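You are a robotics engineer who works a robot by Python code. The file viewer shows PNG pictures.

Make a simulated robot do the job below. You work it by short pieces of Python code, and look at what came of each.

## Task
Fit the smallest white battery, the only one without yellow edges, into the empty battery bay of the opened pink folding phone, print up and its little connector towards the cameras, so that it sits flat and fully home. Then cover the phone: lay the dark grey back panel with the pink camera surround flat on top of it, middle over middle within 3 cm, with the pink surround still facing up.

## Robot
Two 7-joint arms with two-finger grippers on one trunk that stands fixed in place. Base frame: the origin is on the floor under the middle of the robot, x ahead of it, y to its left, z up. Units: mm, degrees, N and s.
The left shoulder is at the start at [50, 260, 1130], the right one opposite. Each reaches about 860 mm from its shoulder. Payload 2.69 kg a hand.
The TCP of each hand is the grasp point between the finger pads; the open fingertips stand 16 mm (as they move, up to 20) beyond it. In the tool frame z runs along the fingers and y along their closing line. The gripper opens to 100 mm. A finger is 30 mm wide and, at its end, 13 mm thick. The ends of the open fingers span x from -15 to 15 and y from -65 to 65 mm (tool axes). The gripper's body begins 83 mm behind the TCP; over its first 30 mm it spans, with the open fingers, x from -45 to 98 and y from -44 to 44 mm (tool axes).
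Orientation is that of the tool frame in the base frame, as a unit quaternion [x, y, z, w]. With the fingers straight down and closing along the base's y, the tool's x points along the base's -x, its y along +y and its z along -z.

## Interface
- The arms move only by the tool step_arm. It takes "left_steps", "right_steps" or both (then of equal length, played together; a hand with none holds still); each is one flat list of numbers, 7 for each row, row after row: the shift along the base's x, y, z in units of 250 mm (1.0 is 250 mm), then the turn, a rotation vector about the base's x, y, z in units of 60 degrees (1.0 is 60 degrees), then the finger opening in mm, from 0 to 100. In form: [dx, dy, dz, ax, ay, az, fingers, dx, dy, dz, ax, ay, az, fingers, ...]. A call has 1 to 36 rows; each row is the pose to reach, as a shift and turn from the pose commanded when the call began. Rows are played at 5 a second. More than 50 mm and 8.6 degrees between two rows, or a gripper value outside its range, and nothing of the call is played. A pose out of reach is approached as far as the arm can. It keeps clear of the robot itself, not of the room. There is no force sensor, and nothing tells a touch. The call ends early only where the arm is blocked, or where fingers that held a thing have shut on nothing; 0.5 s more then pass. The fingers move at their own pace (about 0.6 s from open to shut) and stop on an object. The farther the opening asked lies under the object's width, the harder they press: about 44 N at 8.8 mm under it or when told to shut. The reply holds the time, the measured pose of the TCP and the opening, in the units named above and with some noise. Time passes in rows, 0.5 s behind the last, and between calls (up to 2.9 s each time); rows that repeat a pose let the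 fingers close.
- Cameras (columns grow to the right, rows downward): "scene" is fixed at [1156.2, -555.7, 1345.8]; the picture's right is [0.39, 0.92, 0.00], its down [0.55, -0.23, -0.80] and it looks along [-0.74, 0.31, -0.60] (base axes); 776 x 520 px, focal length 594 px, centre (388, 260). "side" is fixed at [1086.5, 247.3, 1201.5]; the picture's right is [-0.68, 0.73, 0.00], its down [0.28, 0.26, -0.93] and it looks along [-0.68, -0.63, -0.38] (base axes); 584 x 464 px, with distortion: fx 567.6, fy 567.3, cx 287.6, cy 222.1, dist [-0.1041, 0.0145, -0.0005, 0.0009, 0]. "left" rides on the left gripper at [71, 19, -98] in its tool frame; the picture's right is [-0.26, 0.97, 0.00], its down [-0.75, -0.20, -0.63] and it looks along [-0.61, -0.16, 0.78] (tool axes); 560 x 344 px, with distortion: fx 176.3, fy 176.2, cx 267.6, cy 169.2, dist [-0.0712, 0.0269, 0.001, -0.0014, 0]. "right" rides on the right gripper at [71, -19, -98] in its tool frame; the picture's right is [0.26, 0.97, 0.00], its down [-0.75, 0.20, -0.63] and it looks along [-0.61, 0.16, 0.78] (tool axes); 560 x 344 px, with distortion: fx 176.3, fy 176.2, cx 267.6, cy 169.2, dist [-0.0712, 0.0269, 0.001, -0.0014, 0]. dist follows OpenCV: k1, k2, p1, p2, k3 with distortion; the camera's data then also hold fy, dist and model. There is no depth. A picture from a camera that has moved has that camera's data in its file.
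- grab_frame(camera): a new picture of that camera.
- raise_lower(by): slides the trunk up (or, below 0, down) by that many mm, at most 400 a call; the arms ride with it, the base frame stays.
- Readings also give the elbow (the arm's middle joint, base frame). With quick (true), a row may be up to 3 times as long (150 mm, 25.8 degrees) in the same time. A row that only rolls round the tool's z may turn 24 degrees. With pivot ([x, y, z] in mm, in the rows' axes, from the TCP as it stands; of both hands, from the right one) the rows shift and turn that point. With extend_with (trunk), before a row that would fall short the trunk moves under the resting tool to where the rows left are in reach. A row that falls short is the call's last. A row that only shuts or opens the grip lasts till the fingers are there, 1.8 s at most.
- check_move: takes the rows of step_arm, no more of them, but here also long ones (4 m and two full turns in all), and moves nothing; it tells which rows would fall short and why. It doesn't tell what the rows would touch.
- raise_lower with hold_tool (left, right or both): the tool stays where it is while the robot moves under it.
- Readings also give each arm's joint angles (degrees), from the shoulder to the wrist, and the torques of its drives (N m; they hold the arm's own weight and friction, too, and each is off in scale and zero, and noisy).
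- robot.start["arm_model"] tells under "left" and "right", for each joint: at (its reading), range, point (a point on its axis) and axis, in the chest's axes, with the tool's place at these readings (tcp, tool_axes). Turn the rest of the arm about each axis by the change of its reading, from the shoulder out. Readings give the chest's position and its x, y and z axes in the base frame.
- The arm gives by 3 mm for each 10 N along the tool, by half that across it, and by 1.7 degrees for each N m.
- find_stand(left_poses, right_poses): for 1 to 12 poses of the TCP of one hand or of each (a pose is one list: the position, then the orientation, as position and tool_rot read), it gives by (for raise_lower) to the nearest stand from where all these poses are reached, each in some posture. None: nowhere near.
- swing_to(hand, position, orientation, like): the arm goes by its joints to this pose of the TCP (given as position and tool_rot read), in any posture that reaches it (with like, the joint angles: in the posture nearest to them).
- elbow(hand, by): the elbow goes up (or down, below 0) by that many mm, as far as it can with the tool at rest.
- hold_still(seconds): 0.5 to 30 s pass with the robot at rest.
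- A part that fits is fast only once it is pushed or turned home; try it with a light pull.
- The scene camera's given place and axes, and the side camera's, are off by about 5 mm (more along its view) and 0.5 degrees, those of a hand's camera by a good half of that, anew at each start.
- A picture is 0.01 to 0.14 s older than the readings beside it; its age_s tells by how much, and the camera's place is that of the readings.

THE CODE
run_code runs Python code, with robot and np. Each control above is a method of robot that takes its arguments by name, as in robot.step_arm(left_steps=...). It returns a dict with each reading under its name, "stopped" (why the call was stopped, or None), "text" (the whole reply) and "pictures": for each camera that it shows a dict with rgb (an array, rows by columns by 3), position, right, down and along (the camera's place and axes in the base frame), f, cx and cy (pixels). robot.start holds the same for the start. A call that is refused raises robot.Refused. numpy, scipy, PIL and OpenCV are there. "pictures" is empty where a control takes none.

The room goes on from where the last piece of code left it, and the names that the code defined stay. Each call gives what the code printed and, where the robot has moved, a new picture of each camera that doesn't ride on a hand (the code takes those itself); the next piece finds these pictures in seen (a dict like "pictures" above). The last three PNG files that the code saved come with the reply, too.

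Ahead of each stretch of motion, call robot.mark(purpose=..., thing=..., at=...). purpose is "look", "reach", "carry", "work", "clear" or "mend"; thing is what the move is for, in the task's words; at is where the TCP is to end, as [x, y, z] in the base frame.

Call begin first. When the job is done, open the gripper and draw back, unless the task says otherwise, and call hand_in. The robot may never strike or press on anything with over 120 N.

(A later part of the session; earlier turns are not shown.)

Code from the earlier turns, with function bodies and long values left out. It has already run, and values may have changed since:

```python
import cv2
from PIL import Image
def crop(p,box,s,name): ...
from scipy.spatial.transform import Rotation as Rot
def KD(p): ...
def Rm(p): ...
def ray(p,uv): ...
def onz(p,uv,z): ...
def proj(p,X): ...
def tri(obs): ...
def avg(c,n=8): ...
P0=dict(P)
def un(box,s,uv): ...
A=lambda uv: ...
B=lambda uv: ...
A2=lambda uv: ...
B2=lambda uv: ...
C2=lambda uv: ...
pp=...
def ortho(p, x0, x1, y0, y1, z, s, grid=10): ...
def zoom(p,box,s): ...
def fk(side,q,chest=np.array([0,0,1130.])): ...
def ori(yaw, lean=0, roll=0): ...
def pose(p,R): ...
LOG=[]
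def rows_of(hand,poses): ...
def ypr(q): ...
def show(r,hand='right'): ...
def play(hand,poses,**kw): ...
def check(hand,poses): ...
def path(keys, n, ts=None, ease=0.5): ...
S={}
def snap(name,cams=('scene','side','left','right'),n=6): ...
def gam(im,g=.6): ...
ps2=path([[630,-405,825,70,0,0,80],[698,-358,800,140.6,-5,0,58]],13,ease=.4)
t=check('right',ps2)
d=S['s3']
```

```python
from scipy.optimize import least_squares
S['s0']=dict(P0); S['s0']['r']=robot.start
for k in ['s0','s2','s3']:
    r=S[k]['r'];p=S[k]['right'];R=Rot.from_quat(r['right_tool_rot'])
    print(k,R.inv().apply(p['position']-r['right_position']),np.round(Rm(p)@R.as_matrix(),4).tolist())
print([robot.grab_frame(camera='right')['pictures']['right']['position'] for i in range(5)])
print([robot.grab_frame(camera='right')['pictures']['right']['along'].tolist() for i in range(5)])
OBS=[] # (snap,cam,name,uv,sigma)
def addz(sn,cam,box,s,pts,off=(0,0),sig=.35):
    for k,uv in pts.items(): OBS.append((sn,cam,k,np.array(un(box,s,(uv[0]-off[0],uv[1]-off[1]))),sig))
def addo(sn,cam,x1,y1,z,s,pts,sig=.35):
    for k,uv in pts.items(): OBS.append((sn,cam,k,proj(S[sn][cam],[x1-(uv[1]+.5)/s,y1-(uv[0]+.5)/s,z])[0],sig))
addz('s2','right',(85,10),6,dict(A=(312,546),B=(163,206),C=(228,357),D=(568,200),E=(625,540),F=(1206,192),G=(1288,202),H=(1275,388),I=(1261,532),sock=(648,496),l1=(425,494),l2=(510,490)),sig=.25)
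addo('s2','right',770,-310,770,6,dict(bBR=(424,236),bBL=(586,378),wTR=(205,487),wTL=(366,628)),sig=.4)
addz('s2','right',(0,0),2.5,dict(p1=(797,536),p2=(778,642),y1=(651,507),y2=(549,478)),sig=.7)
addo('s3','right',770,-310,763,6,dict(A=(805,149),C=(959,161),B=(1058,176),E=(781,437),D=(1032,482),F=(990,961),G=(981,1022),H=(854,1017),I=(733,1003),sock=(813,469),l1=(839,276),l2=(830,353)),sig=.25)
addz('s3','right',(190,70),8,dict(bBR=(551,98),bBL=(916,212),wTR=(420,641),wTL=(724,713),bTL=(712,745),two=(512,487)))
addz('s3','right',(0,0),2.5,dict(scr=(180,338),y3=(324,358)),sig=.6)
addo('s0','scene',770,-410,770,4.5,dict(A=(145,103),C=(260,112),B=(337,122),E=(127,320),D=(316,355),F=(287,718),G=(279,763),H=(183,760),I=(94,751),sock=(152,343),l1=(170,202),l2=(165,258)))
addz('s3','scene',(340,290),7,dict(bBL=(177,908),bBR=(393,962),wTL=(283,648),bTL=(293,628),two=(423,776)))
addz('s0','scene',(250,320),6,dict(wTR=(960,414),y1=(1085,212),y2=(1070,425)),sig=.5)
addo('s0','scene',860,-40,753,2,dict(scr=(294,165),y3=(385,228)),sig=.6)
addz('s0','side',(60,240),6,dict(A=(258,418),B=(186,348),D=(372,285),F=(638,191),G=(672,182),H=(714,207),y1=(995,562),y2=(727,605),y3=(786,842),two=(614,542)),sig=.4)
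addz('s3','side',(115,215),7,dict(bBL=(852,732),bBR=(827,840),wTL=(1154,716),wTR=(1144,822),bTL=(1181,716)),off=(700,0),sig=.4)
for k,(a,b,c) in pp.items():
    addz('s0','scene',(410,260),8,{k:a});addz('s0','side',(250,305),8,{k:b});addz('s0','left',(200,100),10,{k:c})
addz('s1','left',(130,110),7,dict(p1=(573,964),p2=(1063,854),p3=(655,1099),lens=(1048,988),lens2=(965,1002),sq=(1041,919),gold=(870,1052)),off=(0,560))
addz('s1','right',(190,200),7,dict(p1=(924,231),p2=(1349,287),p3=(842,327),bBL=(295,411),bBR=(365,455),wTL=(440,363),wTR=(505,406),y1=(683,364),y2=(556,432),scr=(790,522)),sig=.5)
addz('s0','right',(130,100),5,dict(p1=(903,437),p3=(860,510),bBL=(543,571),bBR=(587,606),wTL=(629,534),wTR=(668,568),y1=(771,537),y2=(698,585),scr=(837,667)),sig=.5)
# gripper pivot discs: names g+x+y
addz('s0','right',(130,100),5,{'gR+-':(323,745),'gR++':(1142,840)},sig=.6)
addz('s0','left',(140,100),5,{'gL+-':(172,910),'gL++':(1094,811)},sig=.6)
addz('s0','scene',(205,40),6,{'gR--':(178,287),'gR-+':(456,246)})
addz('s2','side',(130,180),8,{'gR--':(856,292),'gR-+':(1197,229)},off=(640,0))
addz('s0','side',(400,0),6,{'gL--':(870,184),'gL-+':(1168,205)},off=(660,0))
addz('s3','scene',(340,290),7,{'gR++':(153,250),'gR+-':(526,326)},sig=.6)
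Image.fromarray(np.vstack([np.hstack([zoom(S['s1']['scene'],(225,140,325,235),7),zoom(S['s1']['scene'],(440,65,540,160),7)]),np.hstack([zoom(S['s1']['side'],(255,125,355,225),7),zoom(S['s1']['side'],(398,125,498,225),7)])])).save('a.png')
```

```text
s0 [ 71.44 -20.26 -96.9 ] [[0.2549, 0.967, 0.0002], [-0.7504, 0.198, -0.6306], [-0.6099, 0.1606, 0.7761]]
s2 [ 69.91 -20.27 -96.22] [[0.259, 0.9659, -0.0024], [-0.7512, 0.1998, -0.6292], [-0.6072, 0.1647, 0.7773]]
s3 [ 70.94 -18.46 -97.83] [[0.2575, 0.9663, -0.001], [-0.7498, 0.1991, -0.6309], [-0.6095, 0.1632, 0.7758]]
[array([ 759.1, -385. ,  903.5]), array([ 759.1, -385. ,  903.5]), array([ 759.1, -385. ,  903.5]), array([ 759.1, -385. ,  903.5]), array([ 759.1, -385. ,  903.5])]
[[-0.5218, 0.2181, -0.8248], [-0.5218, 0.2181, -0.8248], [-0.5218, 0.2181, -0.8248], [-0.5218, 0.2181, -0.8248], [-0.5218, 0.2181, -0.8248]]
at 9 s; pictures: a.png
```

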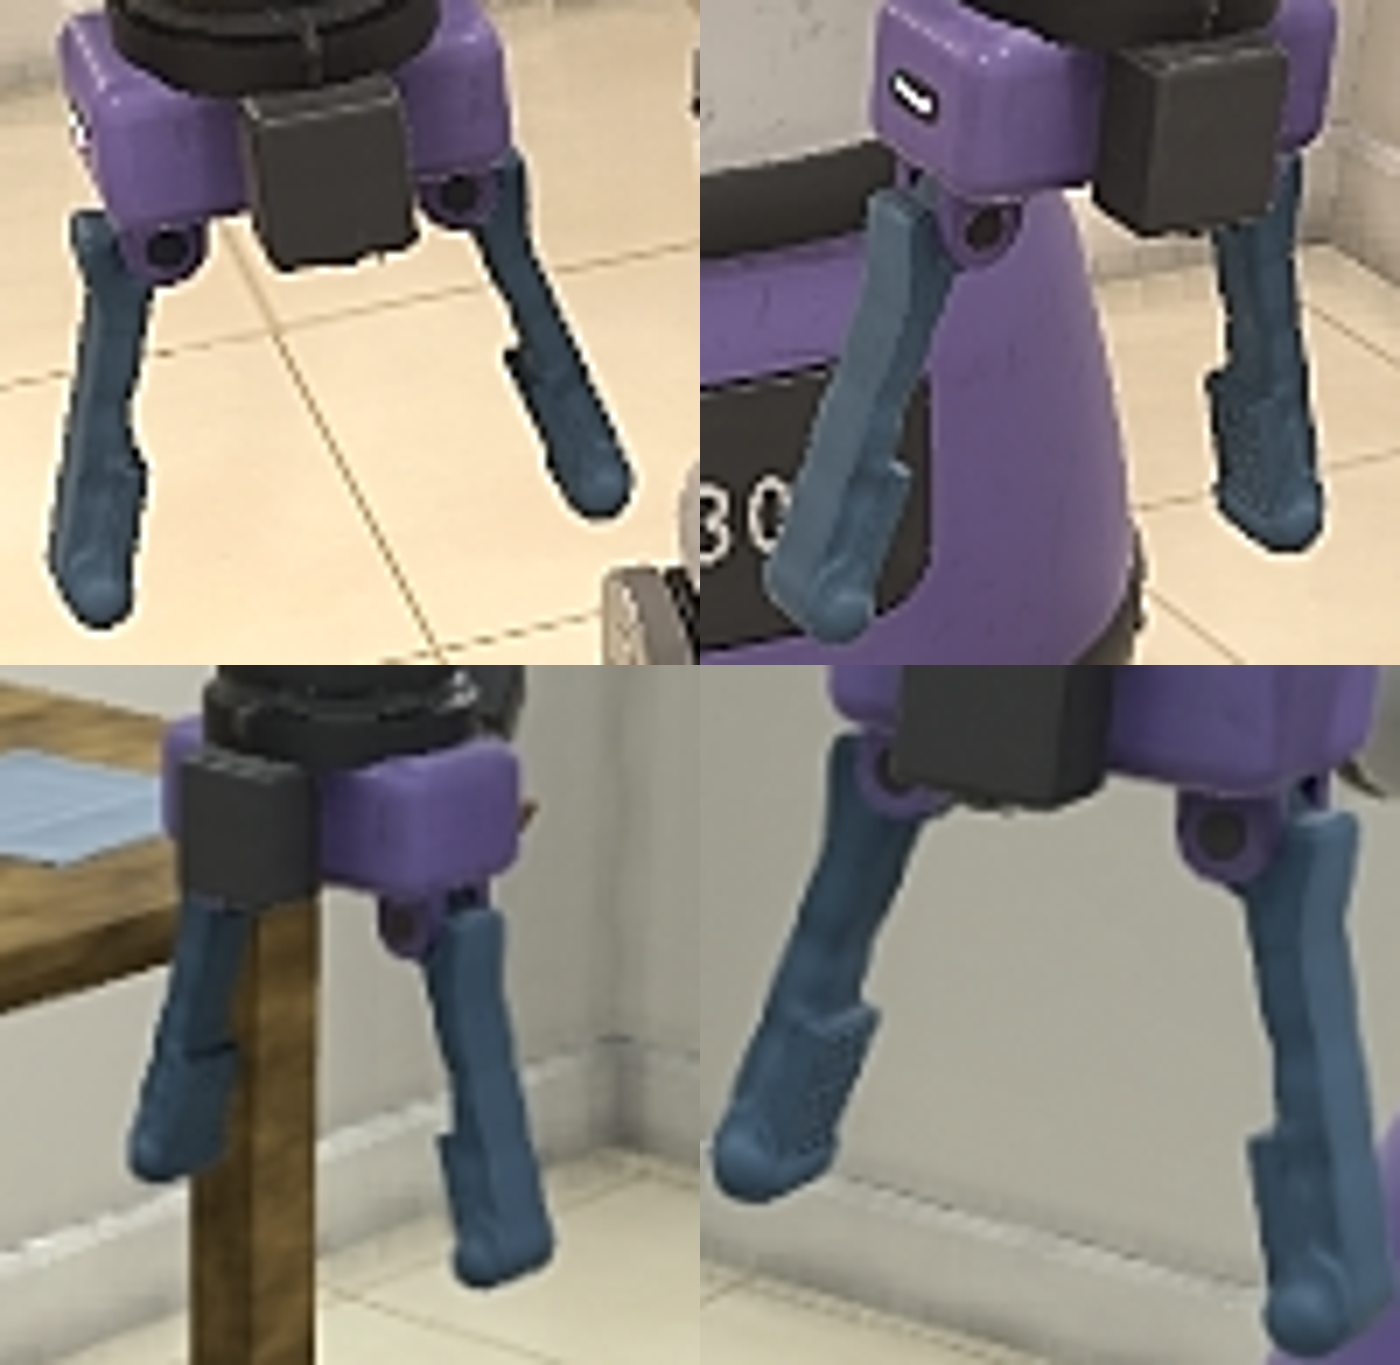

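```python
addz('s1','scene',(225,140),7,{'gR--':(165,248),'gR-+':(457,192)})
addz('s1','scene',(440,65),7,{'gL--':(986,228)},off=(700,0))
addz('s1','side',(255,125),7,{'gR-+':(400,923)},off=(0,665))
addz('s1','side',(398,125),7,{'gL-+':(1218,833)},off=(700,665))
s15,c15=np.sin(np.radians(15)),np.cos(np.radians(15)); sa=.6301; ca=np.sqrt(1-sa*sa)
HE={'right':(np.array([71,-19.02,-97.8]),np.array([[s15,c15,0],[-ca*c15,ca*s15,-sa],[-sa*c15,sa*s15,ca]])),
    'left':(np.array([71,19.02,-97.8]),np.array([[-s15,c15,0],[-ca*c15,-ca*s15,-sa],[-sa*c15,-sa*s15,ca]]))}
def toolpose(p,h):
    t,Rc=HE[h]; R=Rm(p).T@Rc; return p['position']-R@t,R
def fproj(p,pos,R,X):
    Xc=(np.atleast_2d(X)-pos)@R.T
    K,D=KD(p); a=Xc[:,0]/Xc[:,2]; b=Xc[:,1]/Xc[:,2]; r2=a*a+b*b
    rad=1+D[0]*r2+D[1]*r2**2
    return np.stack([(a*rad+2*D[2]*a*b+D[3]*(r2+2*a*a))*K[0,0]+K[0,2],(b*rad+D[2]*(r2+2*b*b)+2*D[3]*a*b)*K[1,1]+K[1,2]],-1)
CAMS=['scene','side','left','right']
CAL={c:np.zeros(6) for c in CAMS}; DP={}
rv=lambda v:cv2.Rodrigues(np.radians(np.array(v,float)))[0]
def tp(sn,h='right',DP_=None):
    DP_=DP if DP_ is None else DP_
    p,R=toolpose(S[sn][h],h); e=DP_.get((sn,h),np.zeros(6)); return p+e[:3],rv(e[3:])@R
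def cam(sn,c,CAL_=None,DP_=None):
    CAL_=CAL if CAL_ is None else CAL_
    p=dict(S[sn][c]); e=CAL_[c]
    if c in HE:
        t,R=tp(sn,c,DP_); pos=t+R@(HE[c][0]+e[:3]); Rc=rv(e[3:])@HE[c][1]@R.T
    else: pos=p['position']+e[:3]; Rc=rv(e[3:])@Rm(p)
    p['position']=pos;p['right'],p['down'],p['along']=Rc; p['R']=Rc; return p
def ba(verbose=True):
    global CAL,DP,PTS,G,SOL
    names=sorted({o[2] for o in OBS if o[2][:2] not in('gR','gL')})
    names=[n for n in names if sum(o[2]==n for o in OBS)>1]
    obs=[o for o in OBS if o[2] in names or o[2][:2] in('gR','gL')]
    X0=[tri([(cam(o[0],o[1]),o[3]) for o in obs if o[2]==n])[0] for n in names]
    dk=sorted({(o[0],o[1]) for o in obs if o[1] in HE})
    views=sorted({(o[0],o[1]) for o in obs})
    def unp(x):
        C={c:x[6*i:6*i+6] for i,c in enumerate(CAMS)}; g=x[24:27]
        D={k:x[27+6*i:33+6*i] for i,k in enumerate(dk)}
        return C,g,D,dict(zip(names,x[27+6*len(dk):].reshape(-1,3)))
    def res(x):
        C,g,D,X=unp(x); V={v:cam(*v,C,D) for v in views}; r=[]
        for sn,c,n,uv,sg in obs:
            if n in X: Q=X[n]
            else:
                t,R=tp(sn,'right' if n[1]=='R' else 'left',D); Q=t+R@np.array([g[0]*int(n[2]+'1'),g[1]*int(n[3]+'1'),g[2]])
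            v=V[(sn,c)]; r+=list((fproj(v,v['position'],v['R'],Q)[0]-uv)/sg)
        for c in CAMS: r+=list(C[c]/(np.array([2,2,2,.2,.2,.2]) if c in HE else np.array([5,5,5,.4,.4,.4])))
        for k in dk: r+=list(D[k]/np.array([.3,.3,.3,.06,.06,.06]))
        return np.array(r)
    x0=np.r_[np.zeros(24),11,28,-75,np.zeros(6*len(dk)),np.ravel(X0)]
    SOL=least_squares(res,x0,loss='soft_l1',f_scale=2,x_scale='jac')
    CAL,G,DP,PTS=unp(SOL.x); sd=unp(np.sqrt(np.diag(np.linalg.inv(SOL.jac.T@SOL.jac))))
    r=res(SOL.x); print('rms',np.sqrt(np.mean(r[:2*len(obs)]**2)))
    for i,o in enumerate(obs):
        if np.hypot(*r[2*i:2*i+2])>2.5: print('  out',o[:3],r[2*i:2*i+2]*o[4])
    for c in CAMS: print(c,CAL[c],'+-',sd[0][c])
    print('G',G,sd[1])
    for k in dk: print(k,DP[k])
    if verbose:
        for n in names: print(n,PTS[n],sd[3][n])
ba()
for k in ['s0','s1','s2','s3']: print(k,tp(k)[0],ypr(Rot.from_matrix(tp(k)[1])))
```

```text
rms 0.5477891113681428
scene [ 4.28 -3.52  0.94  0.2  -0.08  0.19] +- [1.08 1.61 2.3  0.12 0.11 0.06]
side [-3.89 -5.83 -3.34  0.46  0.33  0.08] +- [1.58 1.2  2.18 0.12 0.11 0.06]
left [ 0.73  0.28  2.78 -0.09 -0.1  -0.03] +- [0.51 0.24 1.71 0.1  0.08 0.14]
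right [ 3.11 -4.38 -3.05  0.04 -0.41  0.29] +- [0.4  0.25 1.7  0.07 0.07 0.1 ]
G [ 11.92  31.96 -72.46] [0.42 0.16 1.71]
('s0', 'left') [ 0.25 -0.14 -0.14 -0.   -0.05  0.  ]
('s0', 'right') [ 0.15  0.54 -0.14  0.01 -0.01  0.03]
('s1', 'left') [-0.38  0.22 -0.11  0.01  0.05  0.  ]
('s1', 'right') [-0.16 -0.11  0.45  0.03 -0.02  0.03]
('s2', 'right') [-0.06 -0.67  0.46  0.    0.01  0.01]
('s3', 'right') [ 0.16  0.12 -0.4   0.03 -0.03 -0.03]
A [ 750.22 -443.95  764.03] [0.37 0.47 1.77]
B [ 745.98 -486.63  764.19] [0.39 0.51 1.77]
C [ 748.32 -469.86  764.07] [0.38 0.49 1.77]
D [ 694.2  -482.58  764.28] [0.36 0.45 1.78]
E [ 701.6  -440.07  764.29] [0.35 0.42 1.78]
F [ 613.15 -476.28  764.17] [0.38 0.39 1.8 ]
G [ 602.81 -474.57  764.22] [0.4  0.39 1.81]
H [ 604.26 -452.82  764.86] [0.38 0.37 1.81]
I [ 605.93 -432.81  764.39] [0.38 0.35 1.81]
bBL [ 720.78 -401.79  752.04] [0.4  0.44 1.8 ]
bBR [ 746.67 -371.47  752.74] [0.4  0.46 1.81]
bTL [ 668.52 -357.33  751.96] [0.55 0.42 1.86]
gold [ 618.35 -159.46  748.6 ] [0.6  0.48 1.83]
l1 [ 728.87 -449.64  764.58] [0.36 0.45 1.78]
l2 [ 715.9  -448.56  764.19] [0.38 0.44 1.79]
lens [605.76 -98.32 750.3 ] [0.64 0.48 1.84]
lens2 [ 605.56 -123.68  749.85] [0.62 0.48 1.84]
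p1 [ 560.86 -236.91  748.12] [0.5  0.43 1.82]
p2 [560.39 -82.92 747.88] [0.6  0.46 1.84]
p3 [ 620.54 -235.88  748.55] [0.54 0.46 1.81]
scr [ 780.92 -187.3   748.19] [0.63 0.92 1.9 ]
sock [ 696.11 -445.77  763.86] [0.35 0.42 1.78]
sq [581.98 -94.34 748.34] [0.63 0.47 1.85]
two [ 711.59 -349.86  753.38] [0.47 0.44 1.84]
wTL [ 672.49 -360.73  752.12] [0.4  0.4  1.81]
wTR [ 698.22 -330.45  752.51] [0.42 0.43 1.81]
y1 [ 654.03 -279.6   751.94] [0.6  0.6  1.84]
y2 [ 709.17 -309.63  752.78] [0.57 0.58 1.83]
y3 [ 751.41 -234.19  751.22] [0.55 0.6  1.8 ]
s0 [ 346.16 -411.79  978.61] [-0.09  0.05 -0.01]
s1 [ 347.13 -410.97  844.43] [-0.02  0.   -0.03]
s2 [ 630.63 -405.88  825.09] [69.97 -0.29 -0.26]
s3 [ 698.86 -359.82  799.7 ] [140.48  -4.81   0.01]
at 9 s; pictures: none, as the robot has not moved
```

```python
from scipy.spatial import ConvexHull
ii=np.arange(1500);zz=1-2*(ii+.5)/1500;SPH=np.c_[np.sqrt(1-zz*zz)*np.cos(ii*2.39996),np.sqrt(1-zz*zz)*np.sin(ii*2.39996),zz]
def caps(sn,c,yc,zc,r,h,hand='right'):
    t,R=tp(sn,hand);v=cam(sn,c)
    Q=np.vstack([SPH*r+[h,yc,zc],SPH*r+[-h,yc,zc]])@R.T+t
    uv=fproj(v,v['position'],v['R'],Q); return uv[ConvexHull(uv).vertices]
def over(sn,c,box,s,polys,g=.8,col=(255,0,0)):
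    im=gam(zoom(S[sn][c],box,s),g).copy()
    for uv in polys:
        q=((np.array(uv)+.5-box[:2])*s-.5); cv2.polylines(im,[(q*16).round().astype(np.int32)],True,col,1,cv2.LINE_AA,4)
    return im
def tips(sn,c,w,r=7.5,h=7.5,L=84.9,dl=0,hand='right'):
    yc=w/2+r+dl; zc=G[2]+np.sqrt(L*L-(yc-G[1])**2)
    return [caps(sn,c,s*yc,zc,r,h,hand) for s in(1,-1)]
Image.fromarray(np.hstack([over('s3','scene',(345,350,435,405),9,tips('s3','scene',58)),over('s3','side',(135,280,190,335),9,tips('s3','side',58))])).save('a.png')
Image.fromarray(np.vstack([over('s3','right',(200,115,345,175),9,tips('s3','right',58)),over('s0','right',(170,110,365,185),1305/195,tips('s0','right',100))])).save('b.png')
Image.fromarray(np.hstack([over('s2','scene',(315,345,360,380),14,tips('s2','scene',80)),over('s1','side',(265,180,340,215),14,tips('s1','side',100))])).save('c.png')
```

```text
at 9 s; pictures: a.png, b.png, c.png
```

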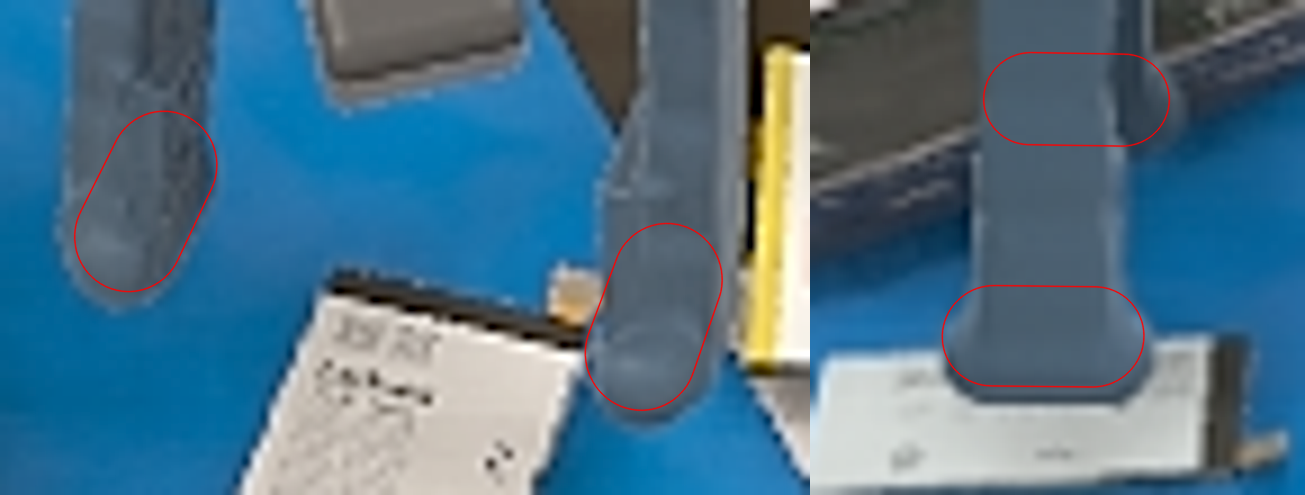

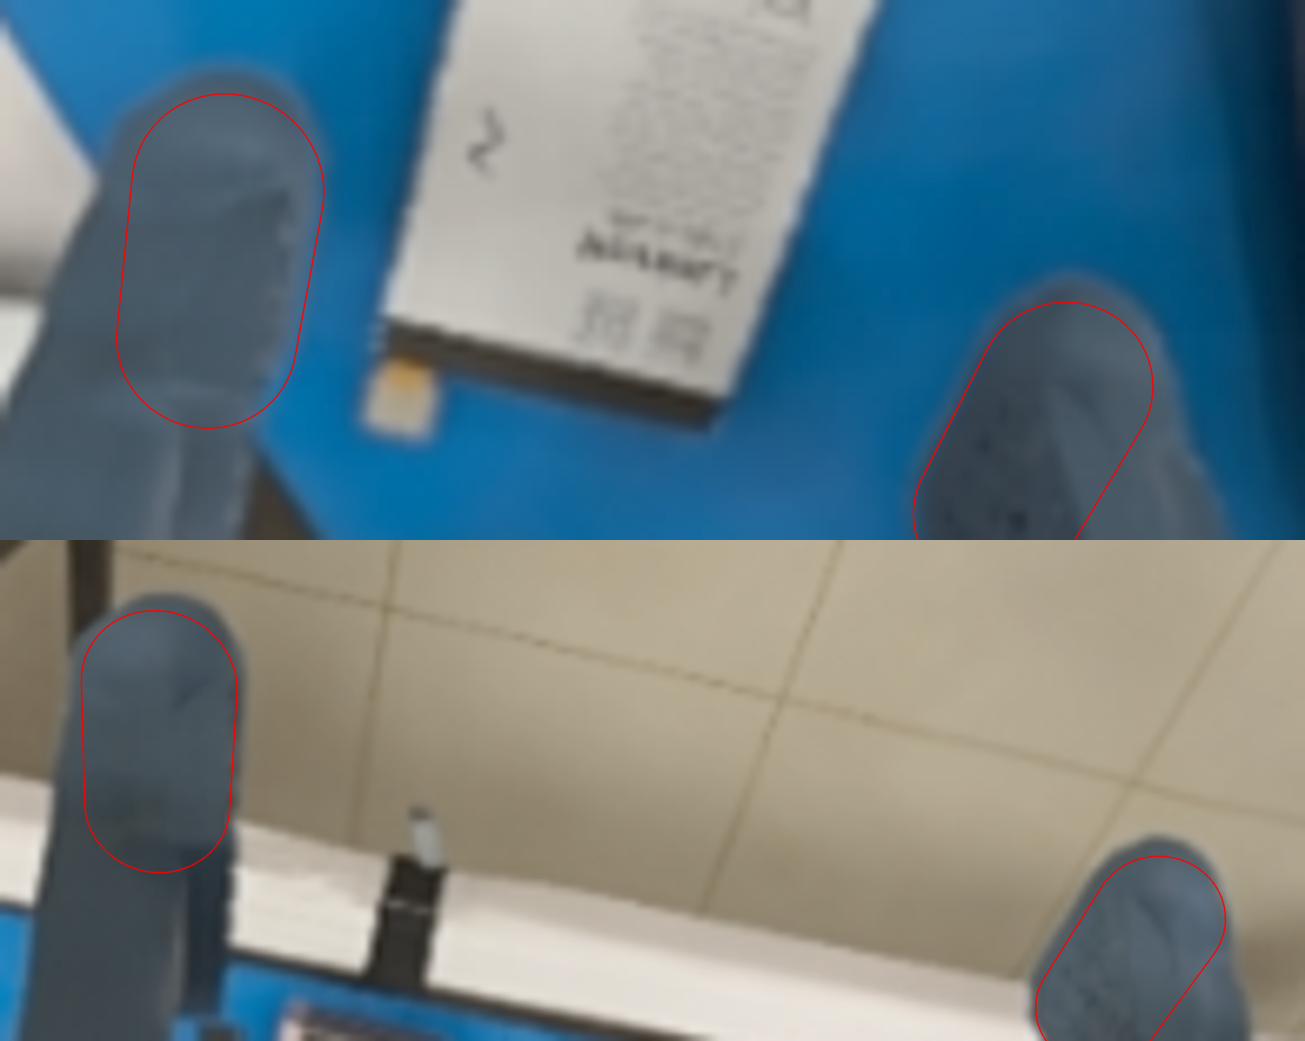

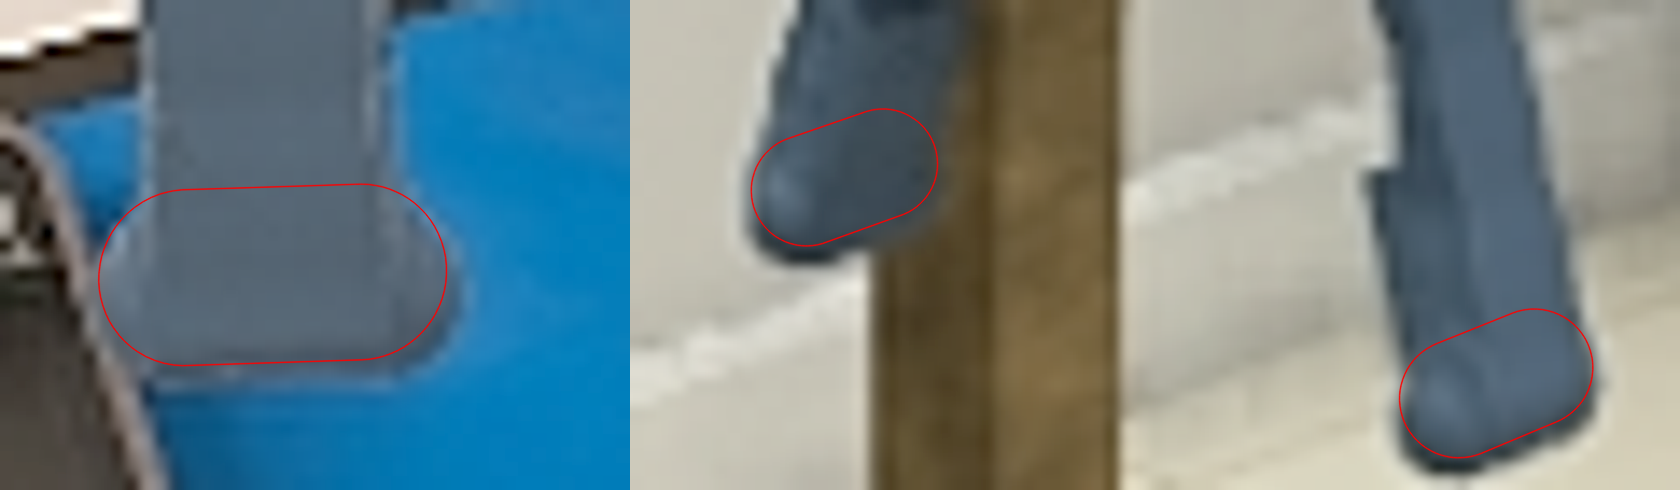

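```python
addo('s2','right',770,-310,770,6,dict(cg=(1124,514)));addo('s3','right',770,-310,763,6,dict(cg=(1124,433)));addz('s0','scene',(250,320),6,dict(cg=(143,686)))
ba(False); print(PTS['cg'])
def samp(v,X,chan):
    uv=fproj(v,v['position'],v['R'],X.reshape(-1,3)).astype(np.float32)
    from scipy.ndimage import map_coordinates
    im=(v['rgb'].astype(float))@np.array(chan,float)
    return map_coordinates(im,[uv[:,1],uv[:,0]],order=3,mode='nearest').reshape(X.shape[:-1])
def edge(v,a,b,chan,rng=4,n=25,sign=0):
    # offset (mm, to the left of a->b) of the strongest edge: at a and b
    a=np.array(a,float);b=np.array(b,float);t=(b-a)/np.linalg.norm(b-a);nn=np.cross([0,0,1.],t);nn/=np.linalg.norm(nn)
    s=np.linspace(0,1,n);o=np.arange(-rng,rng,.05)
    X=a+s[:,None,None]*(b-a)+o[None,:,None]*nn
    g=np.gradient(samp(v,X,chan),axis=1); g=np.abs(g) if sign==0 else g*sign
    e=[]
    for r in g:
        i=r.argmax();lo=i;hi=i
        while lo>0 and r[lo]>.3*r[i]:lo-=1
        while hi<len(r)-1 and r[hi]>.3*r[i]:hi+=1
        e.append((o[lo:hi+1]*r[lo:hi+1]).sum()/r[lo:hi+1].sum())
    e=np.array(e); f=least_squares(lambda k:k[0]*(1-s)+k[1]*s-e,[np.median(e)]*2,loss='soft_l1',f_scale=.15)
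    return f.x,np.std(f.fun)
V={k:cam(*k) for k in [('s0','scene'),('s0','side'),('s2','right'),('s3','right'),('s1','right'),('s0','right')]}
for z in [747,749,751]:
    print(z,'mat +y edge',[edge(V[k],[600,-306.5,z],[650,-308.3,z],[-1,0,1],6)[0].mean().round(2) for k in V])
    print(z,'mat -x edge',[edge(V[k],[588,-330,z],[586,-390,z],[-1,0,1],6)[0].mean().round(2) for k in V])
for z in [745,747,749]:
    print(z,'stripe',[edge(V[k],[576,-300,z],[576,-380,z],[1,1,1],6)[0].mean().round(2) for k in V])
def rect(v,c,yaw,L,W,chan=[1,0,-.6]):
    u=np.array([np.cos(np.radians(yaw)),np.sin(np.radians(yaw)),0]);w=np.cross([0,0,1],u);c=np.array(c)
    print(' left',*edge(v,c-u*L*.42+w*W/2,c+u*L*.35+w*W/2,chan,3),'right',*edge(v,c-u*L*.42-w*W/2,c+u*L*.35-w*W/2,chan,3))
    print(' tail',*edge(v,c-u*L/2+w*W*.4,c-u*L/2-w*W*.4,chan,3),'head',*edge(v,c+u*L/2+w*W*.4,c+u*L/2-w*W*.2,[1,0,-1],2))
for k in [('s3','right'),('s0','scene'),('s0','side')]: print(k); rect(V[k],[707.6,-364.4,752.4],139.7,68,39.8)
Image.fromarray(np.vstack([zoom(S['s0']['side'],(125,308,195,342),18),zoom(S['s0']['scene'],(350,400,420,434),18)])).save('a.png')
```

```text
rms 1.3346365230441886
  out ('s2', 'right', 'cg') [-2.29 -6.48]
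  out ('s3', 'right', 'cg') [-1.85  0.75]
  out ('s0', 'scene', 'cg') [ 1.02 -0.26]
scene [ 4.52 -3.6   0.47  0.18 -0.08  0.19] +- [1.09 1.61 2.3  0.12 0.11 0.06]
side [-3.84 -5.89 -3.1   0.48  0.33  0.08] +- [1.59 1.2  2.17 0.12 0.11 0.06]
left [ 0.81  0.29  2.81 -0.08 -0.1  -0.03] +- [0.52 0.24 1.72 0.1  0.08 0.14]
right [ 3.23 -4.33 -3.07  0.03 -0.38  0.3 ] +- [0.4  0.25 1.71 0.07 0.07 0.1 ]
G [ 12.    31.96 -72.43] [0.42 0.16 1.72]
('s0', 'left') [ 0.25 -0.13 -0.13 -0.   -0.05  0.  ]
('s0', 'right') [ 0.17  0.54 -0.15  0.02 -0.01  0.03]
('s1', 'left') [-0.39  0.22 -0.11  0.01  0.05  0.  ]
('s1', 'right') [-0.15 -0.11  0.44  0.04 -0.02  0.03]
('s2', 'right') [-0.08 -0.68  0.54 -0.02  0.02  0.02]
('s3', 'right') [ 0.17  0.11 -0.46  0.05 -0.02 -0.05]
[ 696.46 -508.45  749.69]
747 mat +y edge [np.float64(2.02), np.float64(-0.44), np.float64(2.69), np.float64(2.2), np.float64(2.1), np.float64(1.08)]
747 mat -x edge [np.float64(0.52), np.float64(0.68), np.float64(1.83), np.float64(-0.13), np.float64(1.99), np.float64(1.51)]
749 mat +y edge [np.float64(1.22), np.float64(1.93), np.float64(1.04), np.float64(1.26), np.float64(1.18), np.float64(0.51)]
749 mat -x edge [np.float64(2.45), np.float64(2.57), np.float64(2.31), np.float64(1.93), np.float64(0.3), np.float64(0.45)]
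751 mat +y edge [np.float64(0.42), np.float64(3.48), np.float64(-0.96), np.float64(0.32), np.float64(-0.03), np.float64(-0.1)]
751 mat -x edge [np.float64(3.88), np.float64(3.84), np.float64(2.79), np.float64(3.6), np.float64(-1.19), np.float64(-0.39)]
745 stripe [np.float64(-1.93), np.float64(-1.84), np.float64(0.25), np.float64(-2.41), np.float64(3.08), np.float64(2.38)]
747 stripe [np.float64(0.05), np.float64(0.4), np.float64(0.7), np.float64(-0.07), np.float64(0.63), np.float64(0.77)]
749 stripe [np.float64(2.01), np.float64(2.64), np.float64(0.1), np.float64(2.3), np.float64(-2.3), np.float64(-1.06)]
('s3', 'right')
 left [-0.17  0.21] 0.08125508223034267 right [-0.08 -0.07] 0.08157044606633965
 tail [-0.64 -0.66] 0.05306342839045969 head [0.17 0.4 ] 0.019857675015530853
('s0', 'scene')
 left [-0.4  -0.18] 0.16970526326839946 right [-0.25  0.11] 0.13544318798130286
 tail [-0.94 -0.83] 0.31524030725611074 head [0.17 0.2 ] 0.023084408089945805
('s0', 'side')
 left [-0.22  0.01] 0.20258149153872573 right [-0.75 -0.36] 0.2179464734138237
 tail [-0.27 -0.62] 0.10004824126722225 head [0.48 0.44] 0.04043592970057513
at 9 s; pictures: a.png
```

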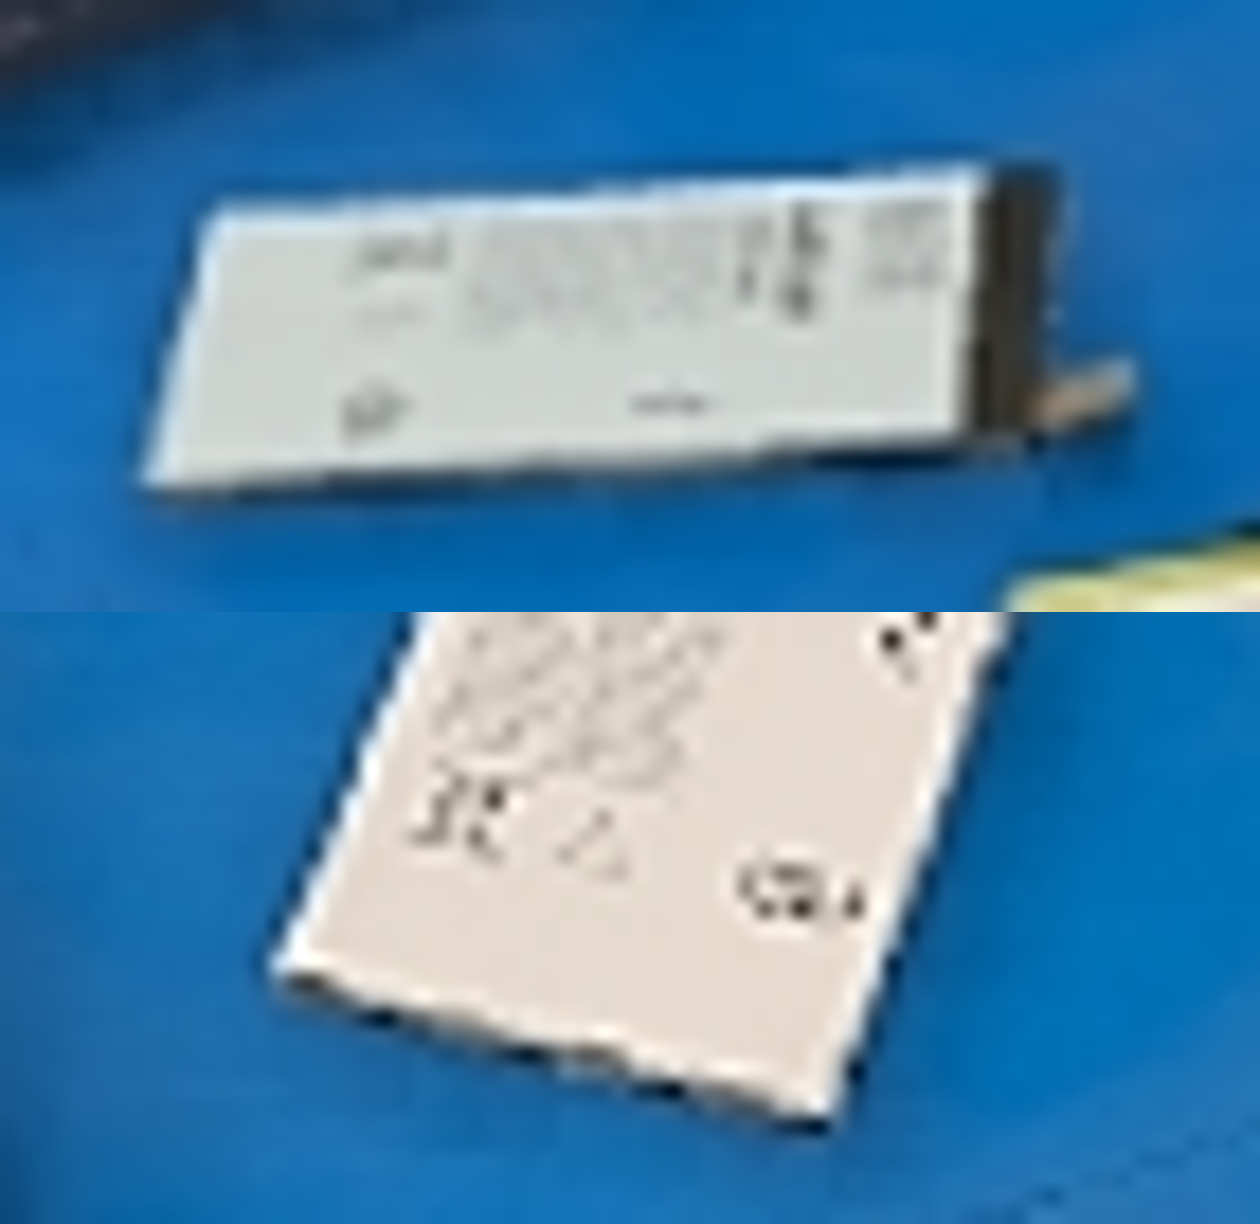

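```python
OBS=[o for o in OBS if not(o[0]=='s2' and o[2]=='cg')]
ba(False); print(PTS['cg'])
ps=path([[698,-358,800,140.6,-5,0,58],[694.2,-353.0,774,139.8,-1,0,50]],5,ease=.7)
t=check('right',ps+[([694.2,-353.0,769],ori(139.8,-1),50)]); print(t)
def now(hand='right'):
    p=robot.grab_frame(camera=hand)['pictures'][hand]; t,R=toolpose(p,hand); e=ypr(Rot.from_matrix(R)); print('  true',t,e); return t,e
if 'every row' in t:
    play('right',ps); now(); d=snap('s4'); d['r']=LOG[-1]
    Image.fromarray(gam(zoom(d['right'],(180,40,370,200),7),.8)).save('a.png')
    Image.fromarray(np.hstack([zoom(d['scene'],(345,360,435,435),8),zoom(d['side'],(120,280,210,355),8)])).save('b.png')
    rect(cam('s4','right'),[707.7,-364.5,752.4],139.8,69,40)
```

```text
rms 0.5439521982968792
scene [ 4.28 -3.52  0.94  0.2  -0.08  0.19] +- [1.08 1.6  2.3  0.12 0.11 0.06]
side [-3.89 -5.83 -3.34  0.46  0.33  0.08] +- [1.58 1.2  2.18 0.12 0.11 0.06]
left [ 0.73  0.28  2.78 -0.09 -0.1  -0.03] +- [0.51 0.24 1.71 0.1  0.08 0.14]
right [ 3.11 -4.38 -3.05  0.04 -0.41  0.29] +- [0.4  0.25 1.7  0.07 0.07 0.1 ]
G [ 11.92  31.96 -72.46] [0.42 0.16 1.71]
('s0', 'left') [ 0.25 -0.14 -0.14 -0.   -0.05  0.  ]
('s0', 'right') [ 0.15  0.54 -0.14  0.01 -0.01  0.03]
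('s1', 'left') [-0.38  0.22 -0.11  0.01  0.05  0.  ]
('s1', 'right') [-0.16 -0.11  0.45  0.03 -0.02  0.03]
('s2', 'right') [-0.06 -0.67  0.46  0.    0.01  0.01]
('s3', 'right') [ 0.16  0.12 -0.4   0.03 -0.03 -0.03]
[ 696.43 -509.68  749.95]
every row is in reach
t 9.8 stopped None pos [695.7, -353.7, 773.5] ypr [140.12  -1.05   0.14] w 50.1
  q [84.9, 16.5, -66.8, 18.5, 67.1, -91.3, -139.5] tau [19.47, 0.79, 2.22, 2.98, -0.08, 0.04, 0.06] elbow [371.6, -335.2, 975.6] chest [0.2, -0.6, 995.4]
  cmd [ 694.2 -353.   774. ] [139.8  -1.   -0. ]
  true [ 694.29 -354.38  773.11] [140.    -1.14   0.  ]
 left [0.7  0.64] 0.06266816952777875 right [1.13 1.36] 0.10466289216480572
 tail [0.09 0.05] 0.03683502232397534 head [-0.07  0.03] 0.02630089525124307
at 10 s; pictures: scene, side, a.png, b.png
```

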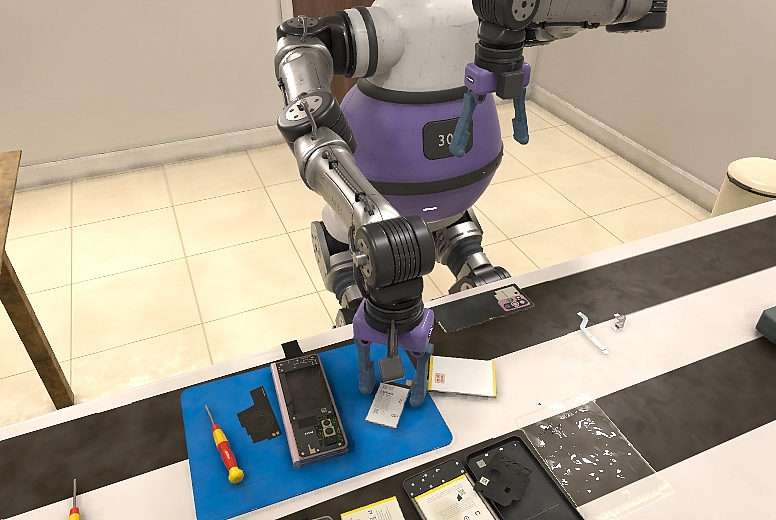

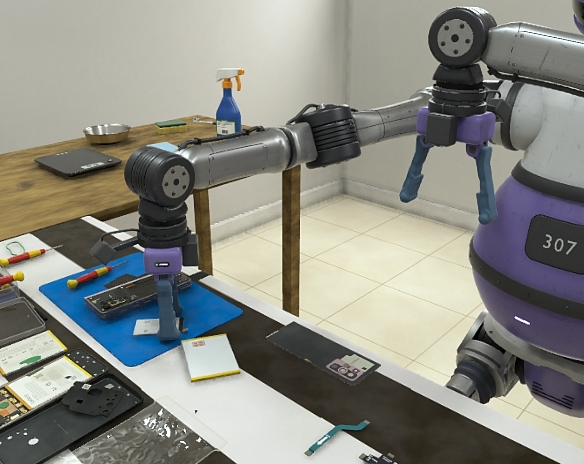

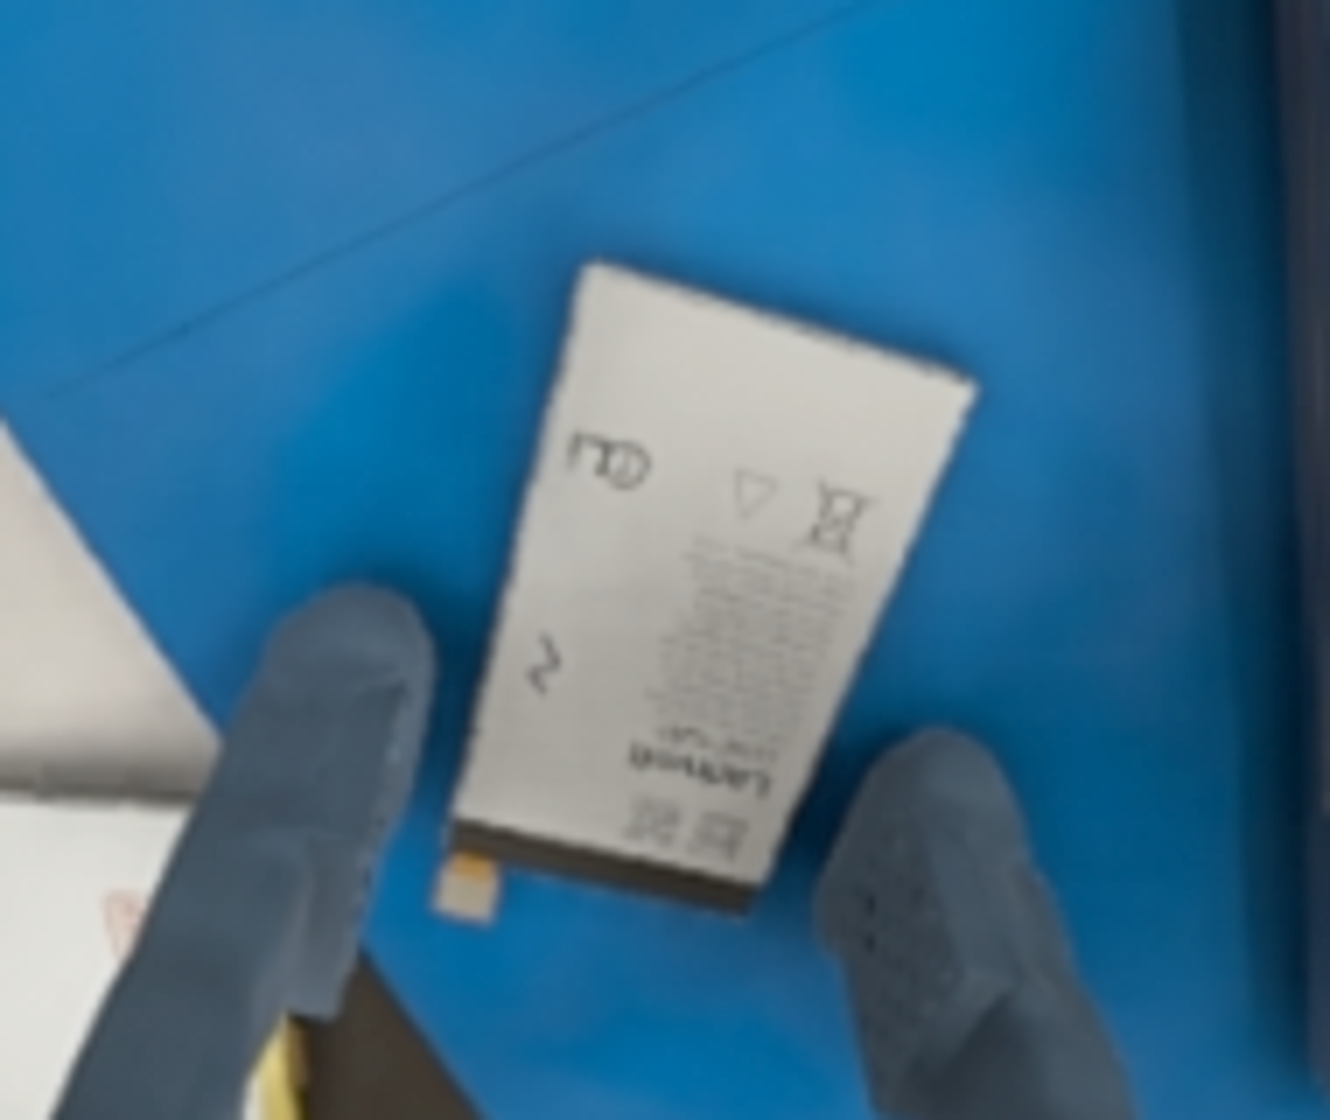

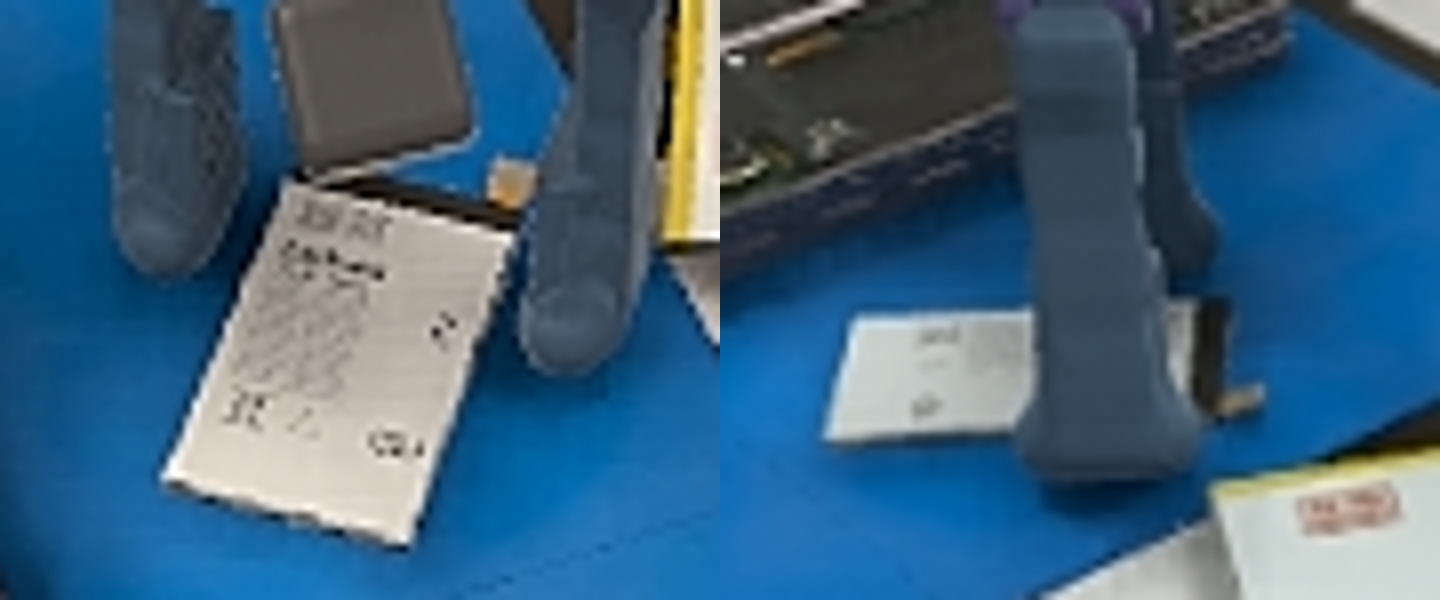

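```python
Rg=ori(139.8,-0.8)
play('right',[([694.0,-353.0,771],Rg,50),([694.0,-353.0,769.5],Rg,50),([694.0,-353.0,769.5],Rg,34.5)]); now(); d=snap('s5'); d['r']=LOG[-1]
Image.fromarray(gam(zoom(d['right'],(180,40,370,200),7),.8)).save('a.png')
Image.fromarray(np.hstack([zoom(d['scene'],(345,360,435,435),8),zoom(d['side'],(120,280,210,355),8)])).save('b.png')
rect(cam('s5','right'),[707.7,-364.5,752.4],139.8,69,40)
```

```text
t 10.9 stopped None pos [693.7, -353.8, 773.0] ypr [139.65  -0.79   0.17] w 34.0
  q [85.2, 15.5, -66.6, 16.1, 67.1, -90.9, -140.2] tau [15.62, -0.81, 1.6, 2.25, 0.18, 0.14, 0.04] elbow [373.2, -329.6, 977.1] chest [-0.1, -0.4, 995.2]
  cmd [ 694.  -353.   769.5] [139.8  -0.8  -0. ]
  true [ 694.25 -354.05  771.52] [139.61  -0.76   0.13]
 left [ 0.12 -1.25] 0.24846949945178556 right [-0.12  2.7 ] 0.4859152340501119
 tail [0.26 0.22] 0.04219209543240269 head [-0.25 -0.08] 0.04694626652211664
at 11 s; pictures: scene, side, a.png, b.png
```

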